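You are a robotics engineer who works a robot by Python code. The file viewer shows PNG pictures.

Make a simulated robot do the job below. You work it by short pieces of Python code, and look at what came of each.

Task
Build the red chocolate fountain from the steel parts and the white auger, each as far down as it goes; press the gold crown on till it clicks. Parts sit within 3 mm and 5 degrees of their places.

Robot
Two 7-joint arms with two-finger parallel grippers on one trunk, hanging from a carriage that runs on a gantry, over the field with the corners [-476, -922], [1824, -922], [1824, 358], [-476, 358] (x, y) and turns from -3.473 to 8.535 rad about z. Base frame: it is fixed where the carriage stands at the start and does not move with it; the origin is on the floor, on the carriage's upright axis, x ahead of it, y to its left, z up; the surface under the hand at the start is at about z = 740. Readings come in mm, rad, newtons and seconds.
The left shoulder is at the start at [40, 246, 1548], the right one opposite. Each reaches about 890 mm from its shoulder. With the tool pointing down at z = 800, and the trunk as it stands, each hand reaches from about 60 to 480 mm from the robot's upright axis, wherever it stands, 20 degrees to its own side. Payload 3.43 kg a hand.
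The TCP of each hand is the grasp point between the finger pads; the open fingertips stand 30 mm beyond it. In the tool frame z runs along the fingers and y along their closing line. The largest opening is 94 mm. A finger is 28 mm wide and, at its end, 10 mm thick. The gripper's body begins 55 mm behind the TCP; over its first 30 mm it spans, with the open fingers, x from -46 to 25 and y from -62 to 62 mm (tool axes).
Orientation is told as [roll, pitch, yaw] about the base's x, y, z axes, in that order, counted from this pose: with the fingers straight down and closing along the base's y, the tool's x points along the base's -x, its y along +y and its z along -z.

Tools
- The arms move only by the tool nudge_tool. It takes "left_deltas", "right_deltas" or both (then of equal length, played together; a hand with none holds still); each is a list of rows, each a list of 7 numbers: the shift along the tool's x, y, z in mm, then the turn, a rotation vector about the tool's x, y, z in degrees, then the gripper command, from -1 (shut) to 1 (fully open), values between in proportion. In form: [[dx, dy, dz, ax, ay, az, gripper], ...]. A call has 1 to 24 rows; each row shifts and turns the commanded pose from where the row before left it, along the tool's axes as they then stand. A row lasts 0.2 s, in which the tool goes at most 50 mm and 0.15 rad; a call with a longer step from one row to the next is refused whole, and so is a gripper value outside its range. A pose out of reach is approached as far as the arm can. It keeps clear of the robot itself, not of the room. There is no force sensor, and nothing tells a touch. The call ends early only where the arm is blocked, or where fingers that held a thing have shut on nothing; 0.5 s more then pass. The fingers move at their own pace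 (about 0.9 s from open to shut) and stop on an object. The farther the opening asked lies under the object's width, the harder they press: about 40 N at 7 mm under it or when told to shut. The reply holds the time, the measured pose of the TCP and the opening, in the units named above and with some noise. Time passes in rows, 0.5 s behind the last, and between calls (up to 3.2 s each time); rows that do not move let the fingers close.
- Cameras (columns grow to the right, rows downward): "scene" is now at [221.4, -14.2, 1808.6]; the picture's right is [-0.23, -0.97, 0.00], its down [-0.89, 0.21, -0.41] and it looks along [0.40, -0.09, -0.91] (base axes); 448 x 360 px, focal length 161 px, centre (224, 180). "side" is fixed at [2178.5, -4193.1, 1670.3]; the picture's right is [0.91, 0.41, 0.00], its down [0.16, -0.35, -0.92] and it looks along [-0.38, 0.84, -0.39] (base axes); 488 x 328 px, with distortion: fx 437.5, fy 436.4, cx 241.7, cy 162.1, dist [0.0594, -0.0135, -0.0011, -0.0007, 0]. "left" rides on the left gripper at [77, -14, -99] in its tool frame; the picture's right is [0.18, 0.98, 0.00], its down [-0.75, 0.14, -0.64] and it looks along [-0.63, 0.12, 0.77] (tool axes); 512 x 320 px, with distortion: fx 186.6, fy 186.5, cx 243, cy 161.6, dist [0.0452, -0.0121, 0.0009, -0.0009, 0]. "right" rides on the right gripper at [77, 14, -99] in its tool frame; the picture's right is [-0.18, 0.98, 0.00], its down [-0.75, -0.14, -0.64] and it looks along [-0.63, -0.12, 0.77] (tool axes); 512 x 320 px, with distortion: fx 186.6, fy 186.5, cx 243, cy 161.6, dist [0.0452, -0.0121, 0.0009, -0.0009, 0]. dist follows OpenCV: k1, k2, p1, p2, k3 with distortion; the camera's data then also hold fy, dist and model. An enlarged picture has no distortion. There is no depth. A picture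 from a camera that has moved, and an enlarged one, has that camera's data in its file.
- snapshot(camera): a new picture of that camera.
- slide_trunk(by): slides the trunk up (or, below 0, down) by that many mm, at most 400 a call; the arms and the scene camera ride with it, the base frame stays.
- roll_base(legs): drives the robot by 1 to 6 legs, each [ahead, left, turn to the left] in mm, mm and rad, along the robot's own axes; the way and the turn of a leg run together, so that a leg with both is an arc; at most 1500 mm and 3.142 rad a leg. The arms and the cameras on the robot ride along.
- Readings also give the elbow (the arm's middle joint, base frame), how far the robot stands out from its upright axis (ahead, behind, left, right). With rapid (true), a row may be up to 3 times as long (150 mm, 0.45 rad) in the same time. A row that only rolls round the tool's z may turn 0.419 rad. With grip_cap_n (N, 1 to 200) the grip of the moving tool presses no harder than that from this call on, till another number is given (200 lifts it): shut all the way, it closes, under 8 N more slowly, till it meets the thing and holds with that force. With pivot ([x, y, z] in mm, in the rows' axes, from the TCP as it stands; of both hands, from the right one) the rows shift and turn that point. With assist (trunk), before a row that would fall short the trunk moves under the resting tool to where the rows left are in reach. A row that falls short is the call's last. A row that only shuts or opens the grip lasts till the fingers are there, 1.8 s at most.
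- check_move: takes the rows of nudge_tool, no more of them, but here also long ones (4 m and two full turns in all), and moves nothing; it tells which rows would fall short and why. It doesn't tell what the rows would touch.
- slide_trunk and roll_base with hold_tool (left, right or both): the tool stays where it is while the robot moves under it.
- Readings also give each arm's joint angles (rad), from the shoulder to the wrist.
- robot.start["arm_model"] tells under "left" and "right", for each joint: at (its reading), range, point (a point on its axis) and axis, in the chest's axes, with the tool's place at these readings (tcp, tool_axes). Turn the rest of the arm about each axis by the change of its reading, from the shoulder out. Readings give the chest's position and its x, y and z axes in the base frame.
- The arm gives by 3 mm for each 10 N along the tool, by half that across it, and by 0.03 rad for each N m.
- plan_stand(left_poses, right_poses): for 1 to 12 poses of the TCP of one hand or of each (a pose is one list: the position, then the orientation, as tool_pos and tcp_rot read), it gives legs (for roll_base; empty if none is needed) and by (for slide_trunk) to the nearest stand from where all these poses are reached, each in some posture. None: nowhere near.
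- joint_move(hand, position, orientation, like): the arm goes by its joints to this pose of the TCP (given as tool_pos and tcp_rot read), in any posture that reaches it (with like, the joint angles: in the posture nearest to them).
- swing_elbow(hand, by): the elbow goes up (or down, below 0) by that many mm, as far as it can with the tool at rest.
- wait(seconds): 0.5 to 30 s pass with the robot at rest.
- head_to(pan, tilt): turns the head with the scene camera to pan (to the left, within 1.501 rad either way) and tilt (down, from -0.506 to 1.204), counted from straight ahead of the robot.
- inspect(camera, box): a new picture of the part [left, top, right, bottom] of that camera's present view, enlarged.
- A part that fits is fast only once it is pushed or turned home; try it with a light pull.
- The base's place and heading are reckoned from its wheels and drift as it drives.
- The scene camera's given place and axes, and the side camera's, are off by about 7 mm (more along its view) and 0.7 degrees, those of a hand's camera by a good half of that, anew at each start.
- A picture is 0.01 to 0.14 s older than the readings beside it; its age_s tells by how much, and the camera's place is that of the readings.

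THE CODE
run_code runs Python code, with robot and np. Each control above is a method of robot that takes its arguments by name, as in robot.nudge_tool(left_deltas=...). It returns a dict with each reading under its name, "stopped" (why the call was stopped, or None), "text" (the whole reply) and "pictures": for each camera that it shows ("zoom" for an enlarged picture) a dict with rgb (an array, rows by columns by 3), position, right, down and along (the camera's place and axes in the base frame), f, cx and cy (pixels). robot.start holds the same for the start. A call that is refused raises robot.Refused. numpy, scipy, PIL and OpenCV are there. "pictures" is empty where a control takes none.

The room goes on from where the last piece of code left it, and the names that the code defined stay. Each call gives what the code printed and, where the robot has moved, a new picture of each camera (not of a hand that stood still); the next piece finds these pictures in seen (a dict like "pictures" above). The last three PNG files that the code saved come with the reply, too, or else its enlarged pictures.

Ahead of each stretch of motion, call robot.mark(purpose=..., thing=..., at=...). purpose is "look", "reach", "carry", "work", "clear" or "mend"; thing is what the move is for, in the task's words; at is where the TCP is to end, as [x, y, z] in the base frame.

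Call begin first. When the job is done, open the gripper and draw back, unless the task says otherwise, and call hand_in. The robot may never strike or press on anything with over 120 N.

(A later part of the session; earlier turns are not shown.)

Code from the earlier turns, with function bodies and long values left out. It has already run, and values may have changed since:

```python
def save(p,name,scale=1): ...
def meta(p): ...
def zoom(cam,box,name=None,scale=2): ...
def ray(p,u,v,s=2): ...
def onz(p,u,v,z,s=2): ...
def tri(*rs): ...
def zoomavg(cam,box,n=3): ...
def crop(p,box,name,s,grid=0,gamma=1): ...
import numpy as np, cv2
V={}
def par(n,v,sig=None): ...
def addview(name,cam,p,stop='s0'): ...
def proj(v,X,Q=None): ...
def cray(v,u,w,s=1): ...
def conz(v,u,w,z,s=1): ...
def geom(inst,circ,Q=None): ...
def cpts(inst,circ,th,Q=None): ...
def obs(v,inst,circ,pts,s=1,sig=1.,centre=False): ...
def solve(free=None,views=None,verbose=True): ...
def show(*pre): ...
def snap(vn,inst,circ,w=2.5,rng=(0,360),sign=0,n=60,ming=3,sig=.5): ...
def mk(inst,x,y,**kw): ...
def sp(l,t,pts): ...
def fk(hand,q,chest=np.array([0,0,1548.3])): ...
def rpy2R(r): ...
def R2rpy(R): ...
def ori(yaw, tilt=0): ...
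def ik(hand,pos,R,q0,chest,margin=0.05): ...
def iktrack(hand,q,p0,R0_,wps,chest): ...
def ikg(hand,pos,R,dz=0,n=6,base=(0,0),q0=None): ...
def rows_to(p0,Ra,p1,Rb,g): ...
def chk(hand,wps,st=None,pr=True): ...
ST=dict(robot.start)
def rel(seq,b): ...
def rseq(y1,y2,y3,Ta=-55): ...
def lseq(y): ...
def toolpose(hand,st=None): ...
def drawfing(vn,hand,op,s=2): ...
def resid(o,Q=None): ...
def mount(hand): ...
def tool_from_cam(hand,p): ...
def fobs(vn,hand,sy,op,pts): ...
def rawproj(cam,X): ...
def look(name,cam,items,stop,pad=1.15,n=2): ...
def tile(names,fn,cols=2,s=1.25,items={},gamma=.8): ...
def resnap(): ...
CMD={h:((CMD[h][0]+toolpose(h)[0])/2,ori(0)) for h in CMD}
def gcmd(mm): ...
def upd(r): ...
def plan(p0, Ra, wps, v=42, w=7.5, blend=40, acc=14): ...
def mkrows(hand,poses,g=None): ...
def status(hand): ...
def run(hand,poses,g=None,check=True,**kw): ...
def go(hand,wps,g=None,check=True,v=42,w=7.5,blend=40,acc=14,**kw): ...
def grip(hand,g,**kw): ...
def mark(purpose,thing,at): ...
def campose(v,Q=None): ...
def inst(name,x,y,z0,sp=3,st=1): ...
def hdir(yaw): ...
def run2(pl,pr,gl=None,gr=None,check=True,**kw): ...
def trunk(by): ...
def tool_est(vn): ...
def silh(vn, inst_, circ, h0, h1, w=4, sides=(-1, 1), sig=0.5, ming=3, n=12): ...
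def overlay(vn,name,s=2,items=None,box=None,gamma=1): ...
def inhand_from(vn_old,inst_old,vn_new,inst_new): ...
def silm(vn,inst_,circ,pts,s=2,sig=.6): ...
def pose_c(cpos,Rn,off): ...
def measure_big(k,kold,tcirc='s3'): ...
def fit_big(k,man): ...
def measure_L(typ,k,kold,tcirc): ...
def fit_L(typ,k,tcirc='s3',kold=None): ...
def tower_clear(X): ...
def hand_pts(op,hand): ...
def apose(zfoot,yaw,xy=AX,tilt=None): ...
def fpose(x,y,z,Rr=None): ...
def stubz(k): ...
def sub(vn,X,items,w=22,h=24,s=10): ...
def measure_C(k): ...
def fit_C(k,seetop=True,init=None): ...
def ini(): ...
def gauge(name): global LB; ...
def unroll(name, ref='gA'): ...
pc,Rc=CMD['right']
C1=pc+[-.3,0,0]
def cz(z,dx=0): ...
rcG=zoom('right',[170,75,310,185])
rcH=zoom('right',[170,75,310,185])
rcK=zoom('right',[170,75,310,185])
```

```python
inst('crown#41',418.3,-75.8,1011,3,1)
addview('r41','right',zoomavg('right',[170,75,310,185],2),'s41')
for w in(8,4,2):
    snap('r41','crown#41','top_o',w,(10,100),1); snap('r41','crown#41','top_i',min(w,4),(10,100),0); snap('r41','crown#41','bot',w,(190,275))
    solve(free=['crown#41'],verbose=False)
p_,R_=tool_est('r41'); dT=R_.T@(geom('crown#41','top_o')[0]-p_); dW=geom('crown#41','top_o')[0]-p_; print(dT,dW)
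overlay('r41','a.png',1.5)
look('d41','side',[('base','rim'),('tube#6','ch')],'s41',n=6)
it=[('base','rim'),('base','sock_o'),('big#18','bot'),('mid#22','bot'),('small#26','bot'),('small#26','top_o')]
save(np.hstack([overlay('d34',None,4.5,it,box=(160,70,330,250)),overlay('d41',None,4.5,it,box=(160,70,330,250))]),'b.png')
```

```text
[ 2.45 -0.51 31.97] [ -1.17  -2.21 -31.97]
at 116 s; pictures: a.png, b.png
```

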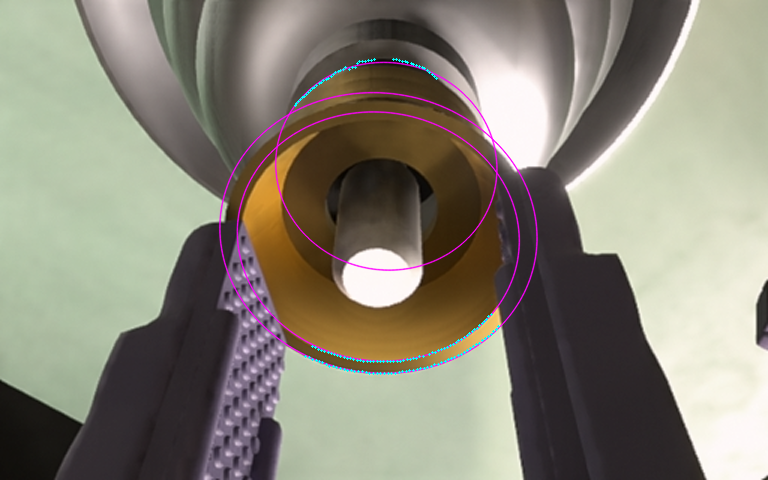

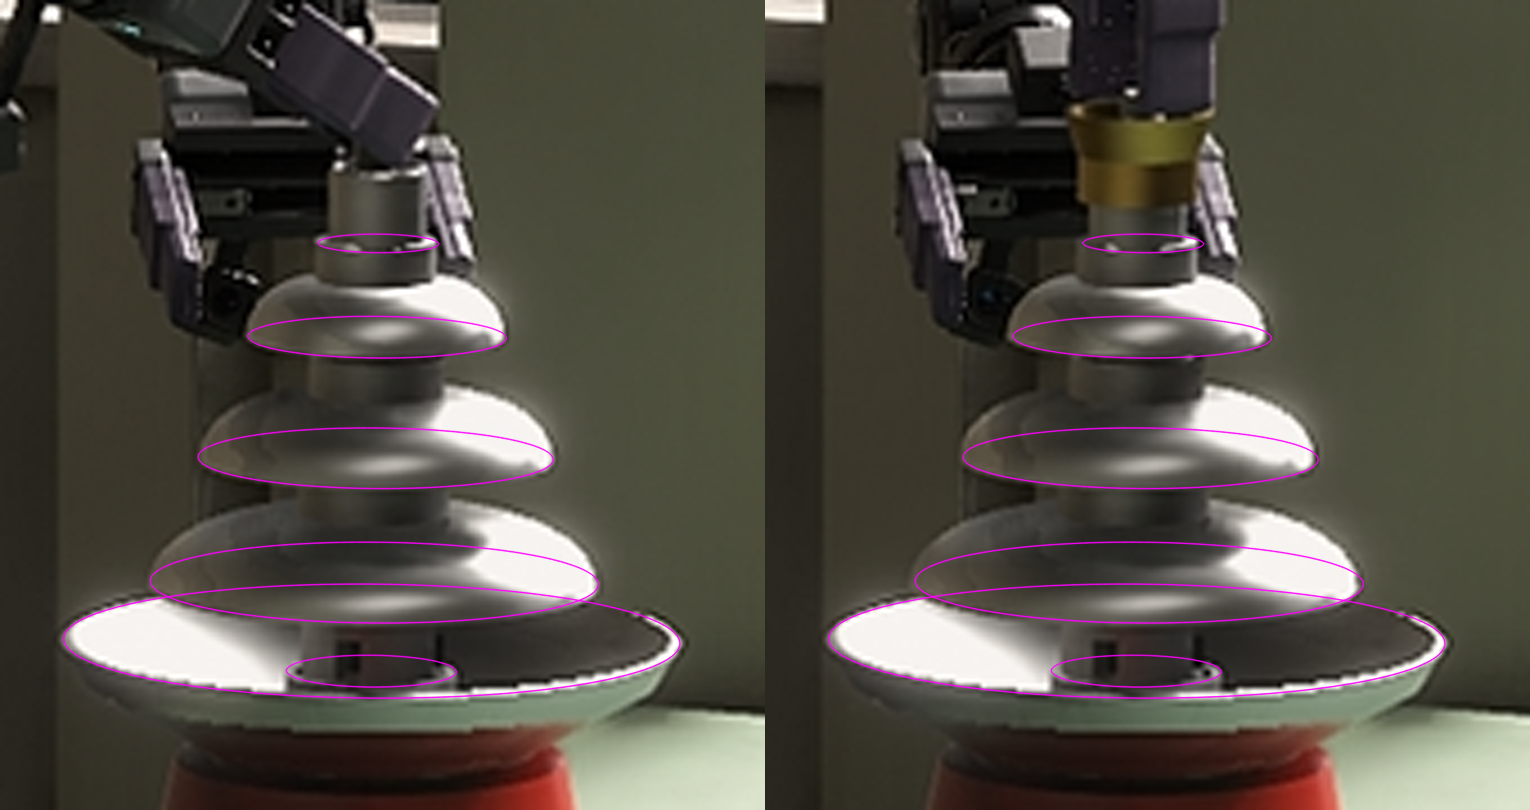

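```python
def cz2(z): return (np.array([C1[0]-.4,C1[1]-1.,z]),Rc)
mark('work','gold crown',[418,-76,1069])
r=run('right',[cz(1076,.3),cz2(1071),cz2(1065),cz2(1063)],g=gcmd(62))
r=grip('right',-1,grip_cap_n=3)
gauge('gM')
r=run('right',[cz2(z) for z in (1064,1065.2,1066.4,1067.6,1069)])
gauge('gN'); rcN=zoom('right',[170,75,310,185])
save(np.hstack([unroll('gL'),unroll('gM'),unroll('gN')]),'a.png',1.3); save(np.hstack([V['gN']['rgb'],rcN['rgb']]),'b.png',1.3)
```

```text
right t 118.0 pos [ 417.7  -77.6 1064. ] err [-0.1  -2.65  1.  ] roterr deg [0.2  0.07 0.31] open 62.0 q [1.269, 0.185, -1.868, 1.477, -1.19, -0.26, 1.943] elbow [360.9, -334.1, 1437.5] chest [0.4, -53.9, 1547.7]
right t 119.8 pos [ 417.4  -77.5 1064.1] err [-0.4  -2.55  1.1 ] roterr deg [0.2  0.07 0.31] open 53.6 q [1.269, 0.185, -1.868, 1.477, -1.19, -0.262, 1.944] elbow [360.9, -334.1, 1437.5] chest [0.4, -53.8, 1547.7]
right t 121.3 pos [ 417.6  -77.  1068.2] err [-0.2  -2.05 -0.8 ] roterr deg [0.15 0.1  0.31] open 53.9 q [1.274, 0.187, -1.861, 1.484, -1.199, -0.258, 1.948] elbow [361.9, -336.5, 1440.8] chest [0.3, -53.9, 1547.7]
at 121 s; pictures: scene, right, side, a.png, b.png
```

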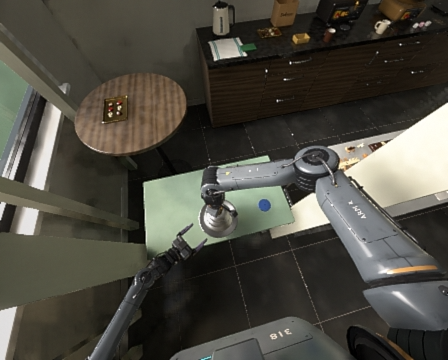

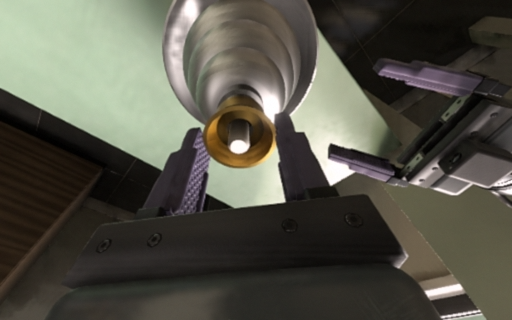

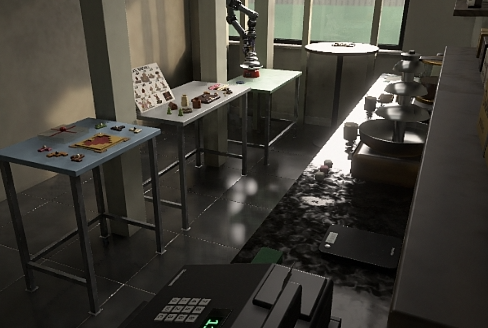

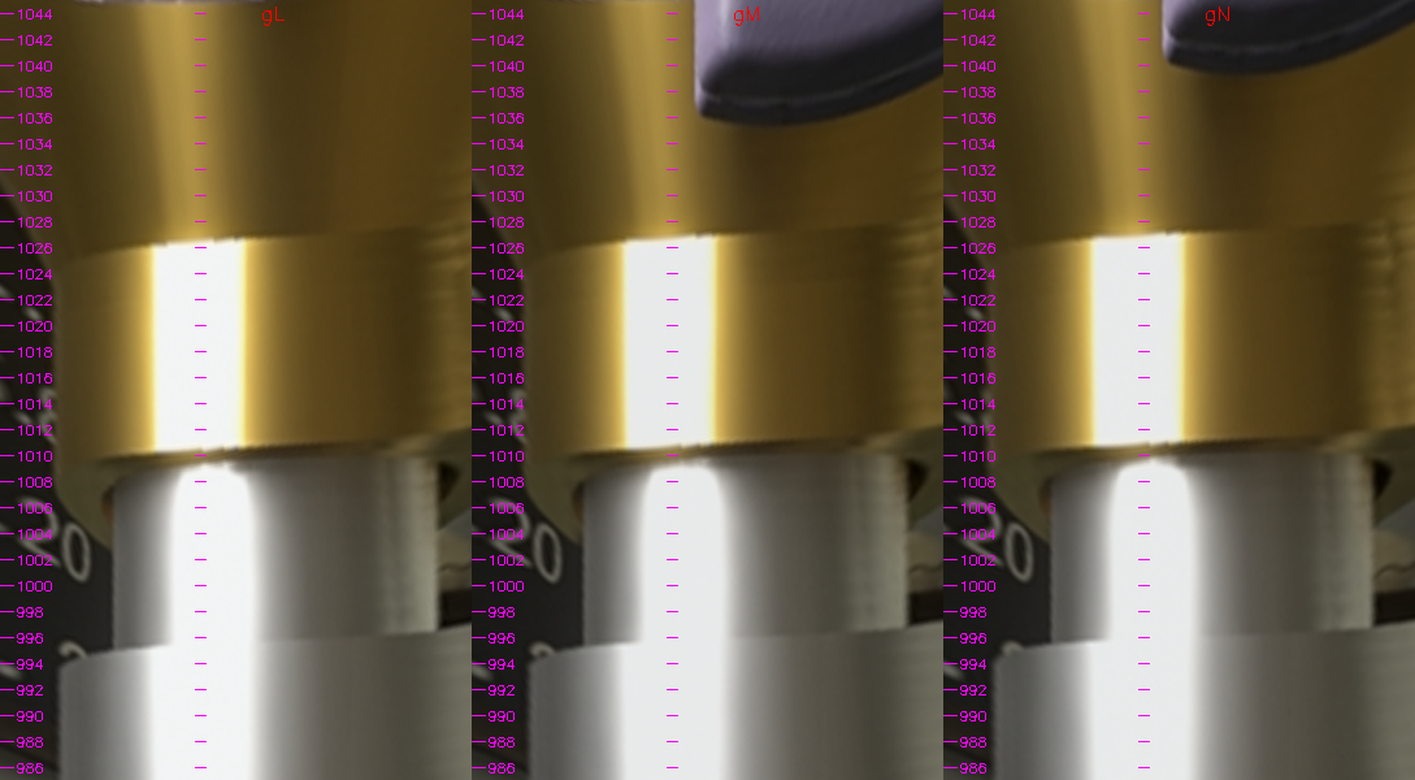

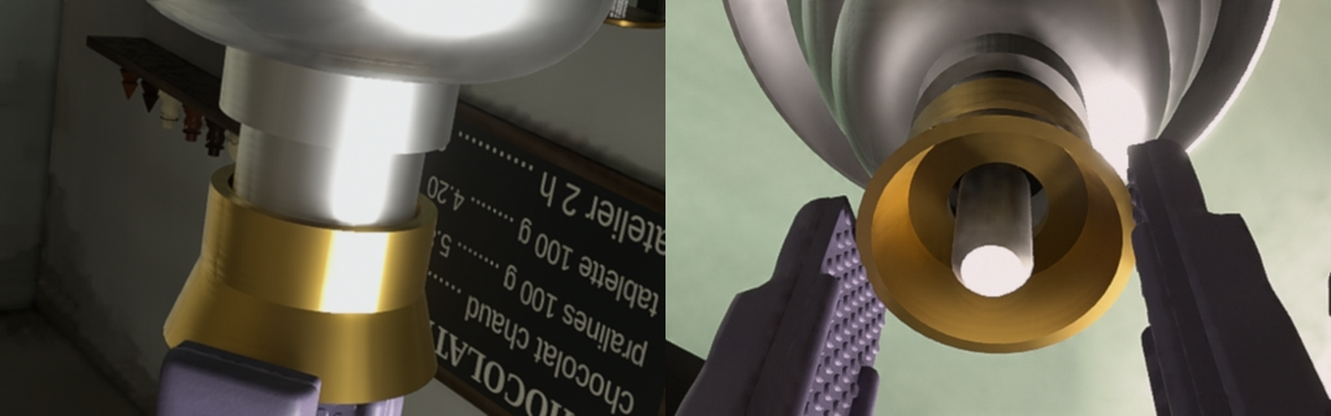

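```python
pc,Rc=CMD['right']; pe=np.array([425,-125,1175.])
res=iktrack('right',ST['right_joint angles'],pc,Rc,[(pc+[0,0,45],Rc),(pe,Rc)],np.array(ST['chest position'])); print(res[-1])
assert res[-1][2][1]>-450
mark('clear','gold crown',pe)
r=grip('right',1,grip_cap_n=200)
pl_,Rl_=CMD['left']
r=run2(plan(pl_,Rl_,[(pl_-55*hdir(-58)+[0,0,15],Rl_)],v=15,acc=8),plan(pc,Rc,[(pc+[0,0,45],Rc),(pe,Rc)],blend=20,acc=11))
inst('tube#50',418.3,-76,816.3,3,2); inst('big#50',418.3,-76,870.2,3,2); inst('mid#50',418.3,-76,916.3,3,2); inst('small#50',418.3,-76,961,3,2); inst('crown#50',418.3,-76,1010.6,3,2); inst('auger#50',418.9,-76,805,3,2)
look('l50','left',[('big#50','bot'),('crown#50','top_o')],'s50',n=3); look('l50c','left',[('small#50','top_o'),('crown#50','top_o')],'s50',n=4); look('r50','right',[('base','rim'),('crown#50','top_o')],'s50',n=3); look('d50','side',[('base','rim'),('crown#50','top_o'),('auger','blue')],'s50',n=6)
it=[('base','rim'),('big#50','bot'),('mid#50','bot'),('small#50','bot'),('crown#50','top_o'),('auger#50','top'),('auger','blue')]
tile(['l50','r50'],'a.png',items={'r50':[('base','rim'),('crown#50','top_o'),('auger#50','top')]}); overlay('d50','b.png',4,it,box=(130,40,360,290))
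save(np.hstack([unroll('gL'),unroll('l50c','l50c')]),'c.png',1.3)
```

```text
(array([ 1.45,  0.38, -1.75,  1.77, -1.37, -0.16,  2.05]), np.float64(0.0), array([ 364., -396., 1502.]))
right t 122.2 pos [ 418.8  -75.5 1070.7] err [ 1.   -0.55  1.7 ] roterr deg [0.2  0.07 0.31] open 93.9 q [1.278, 0.188, -1.859, 1.489, -1.203, -0.258, 1.951] elbow [364.1, -333.8, 1442.0] chest [0.4, -53.9, 1547.7]
left t 124.0 pos [305.9 105.4 982.5] err [-2.02  2.41 -0.5 ] roterr deg [-0.03 -0.2   0.05] open 93.7 q [-0.358, 0.639, -0.429, 1.583, -0.459, 0.356, 0.087] elbow [-29.4, 380.5, 1273.8] chest [0.4, -53.9, 1547.1]
right t 124.0 pos [ 423.9 -126.8 1175.8] err [-1.1 -1.8  0.8] roterr deg [0.2  0.07 0.31] open 93.9 q [1.559, 0.353, -1.892, 1.787, -1.253, -0.077, 2.08] elbow [368.1, -391.8, 1533.5] chest [0.4, -53.9, 1547.1]
at 124 s; pictures: scene, right, left, side, a.png, b.png, c.png
```

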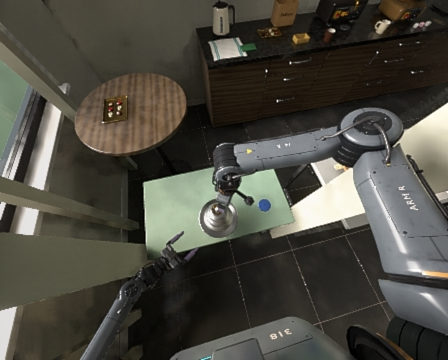

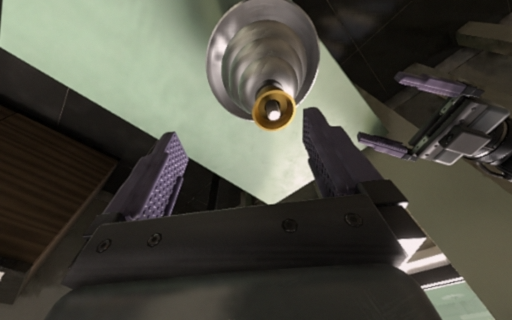

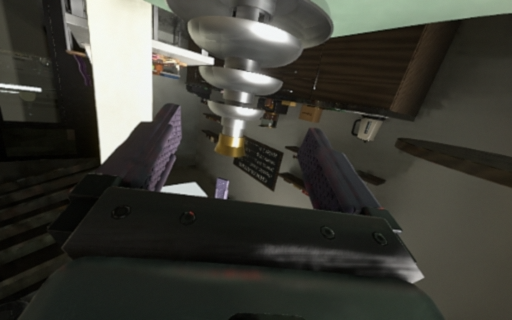

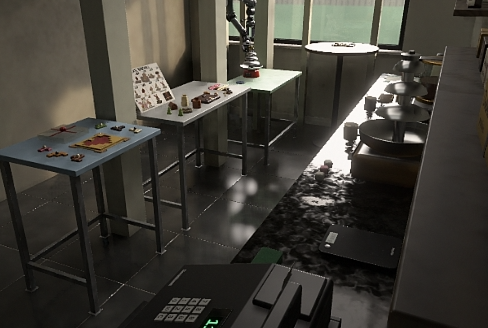

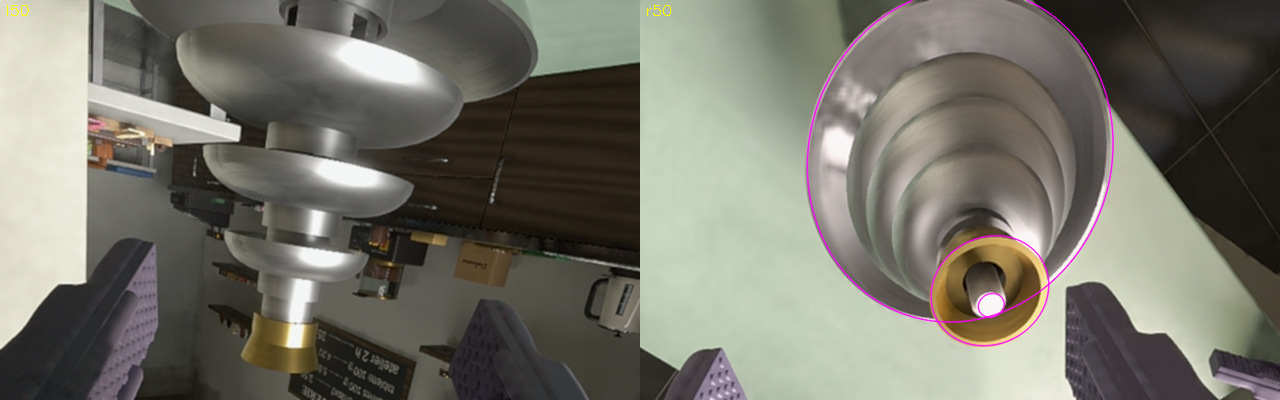

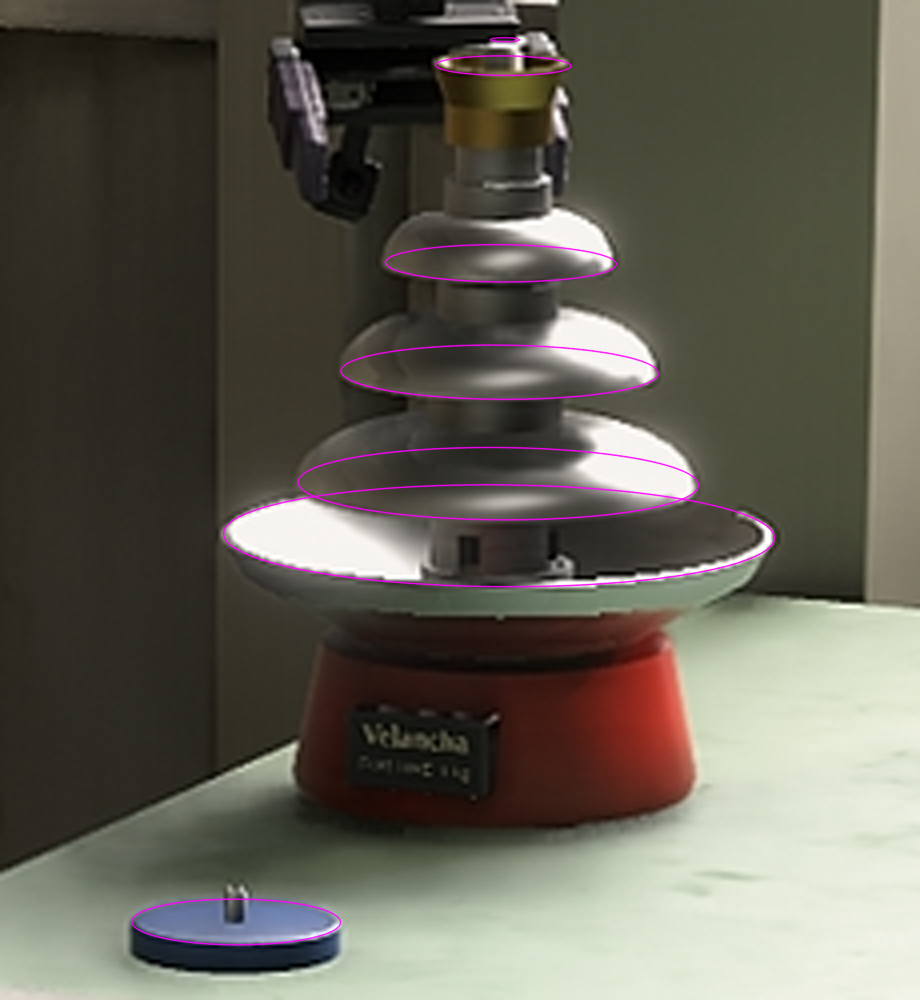

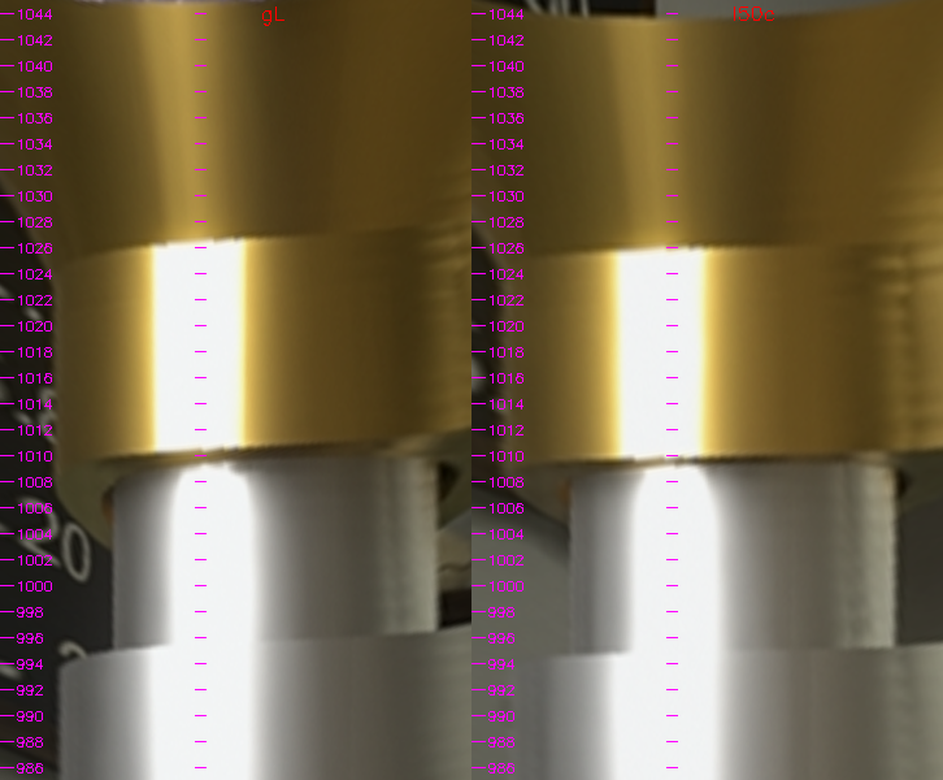

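Request:
hand_in()

```text
Handed in.
```

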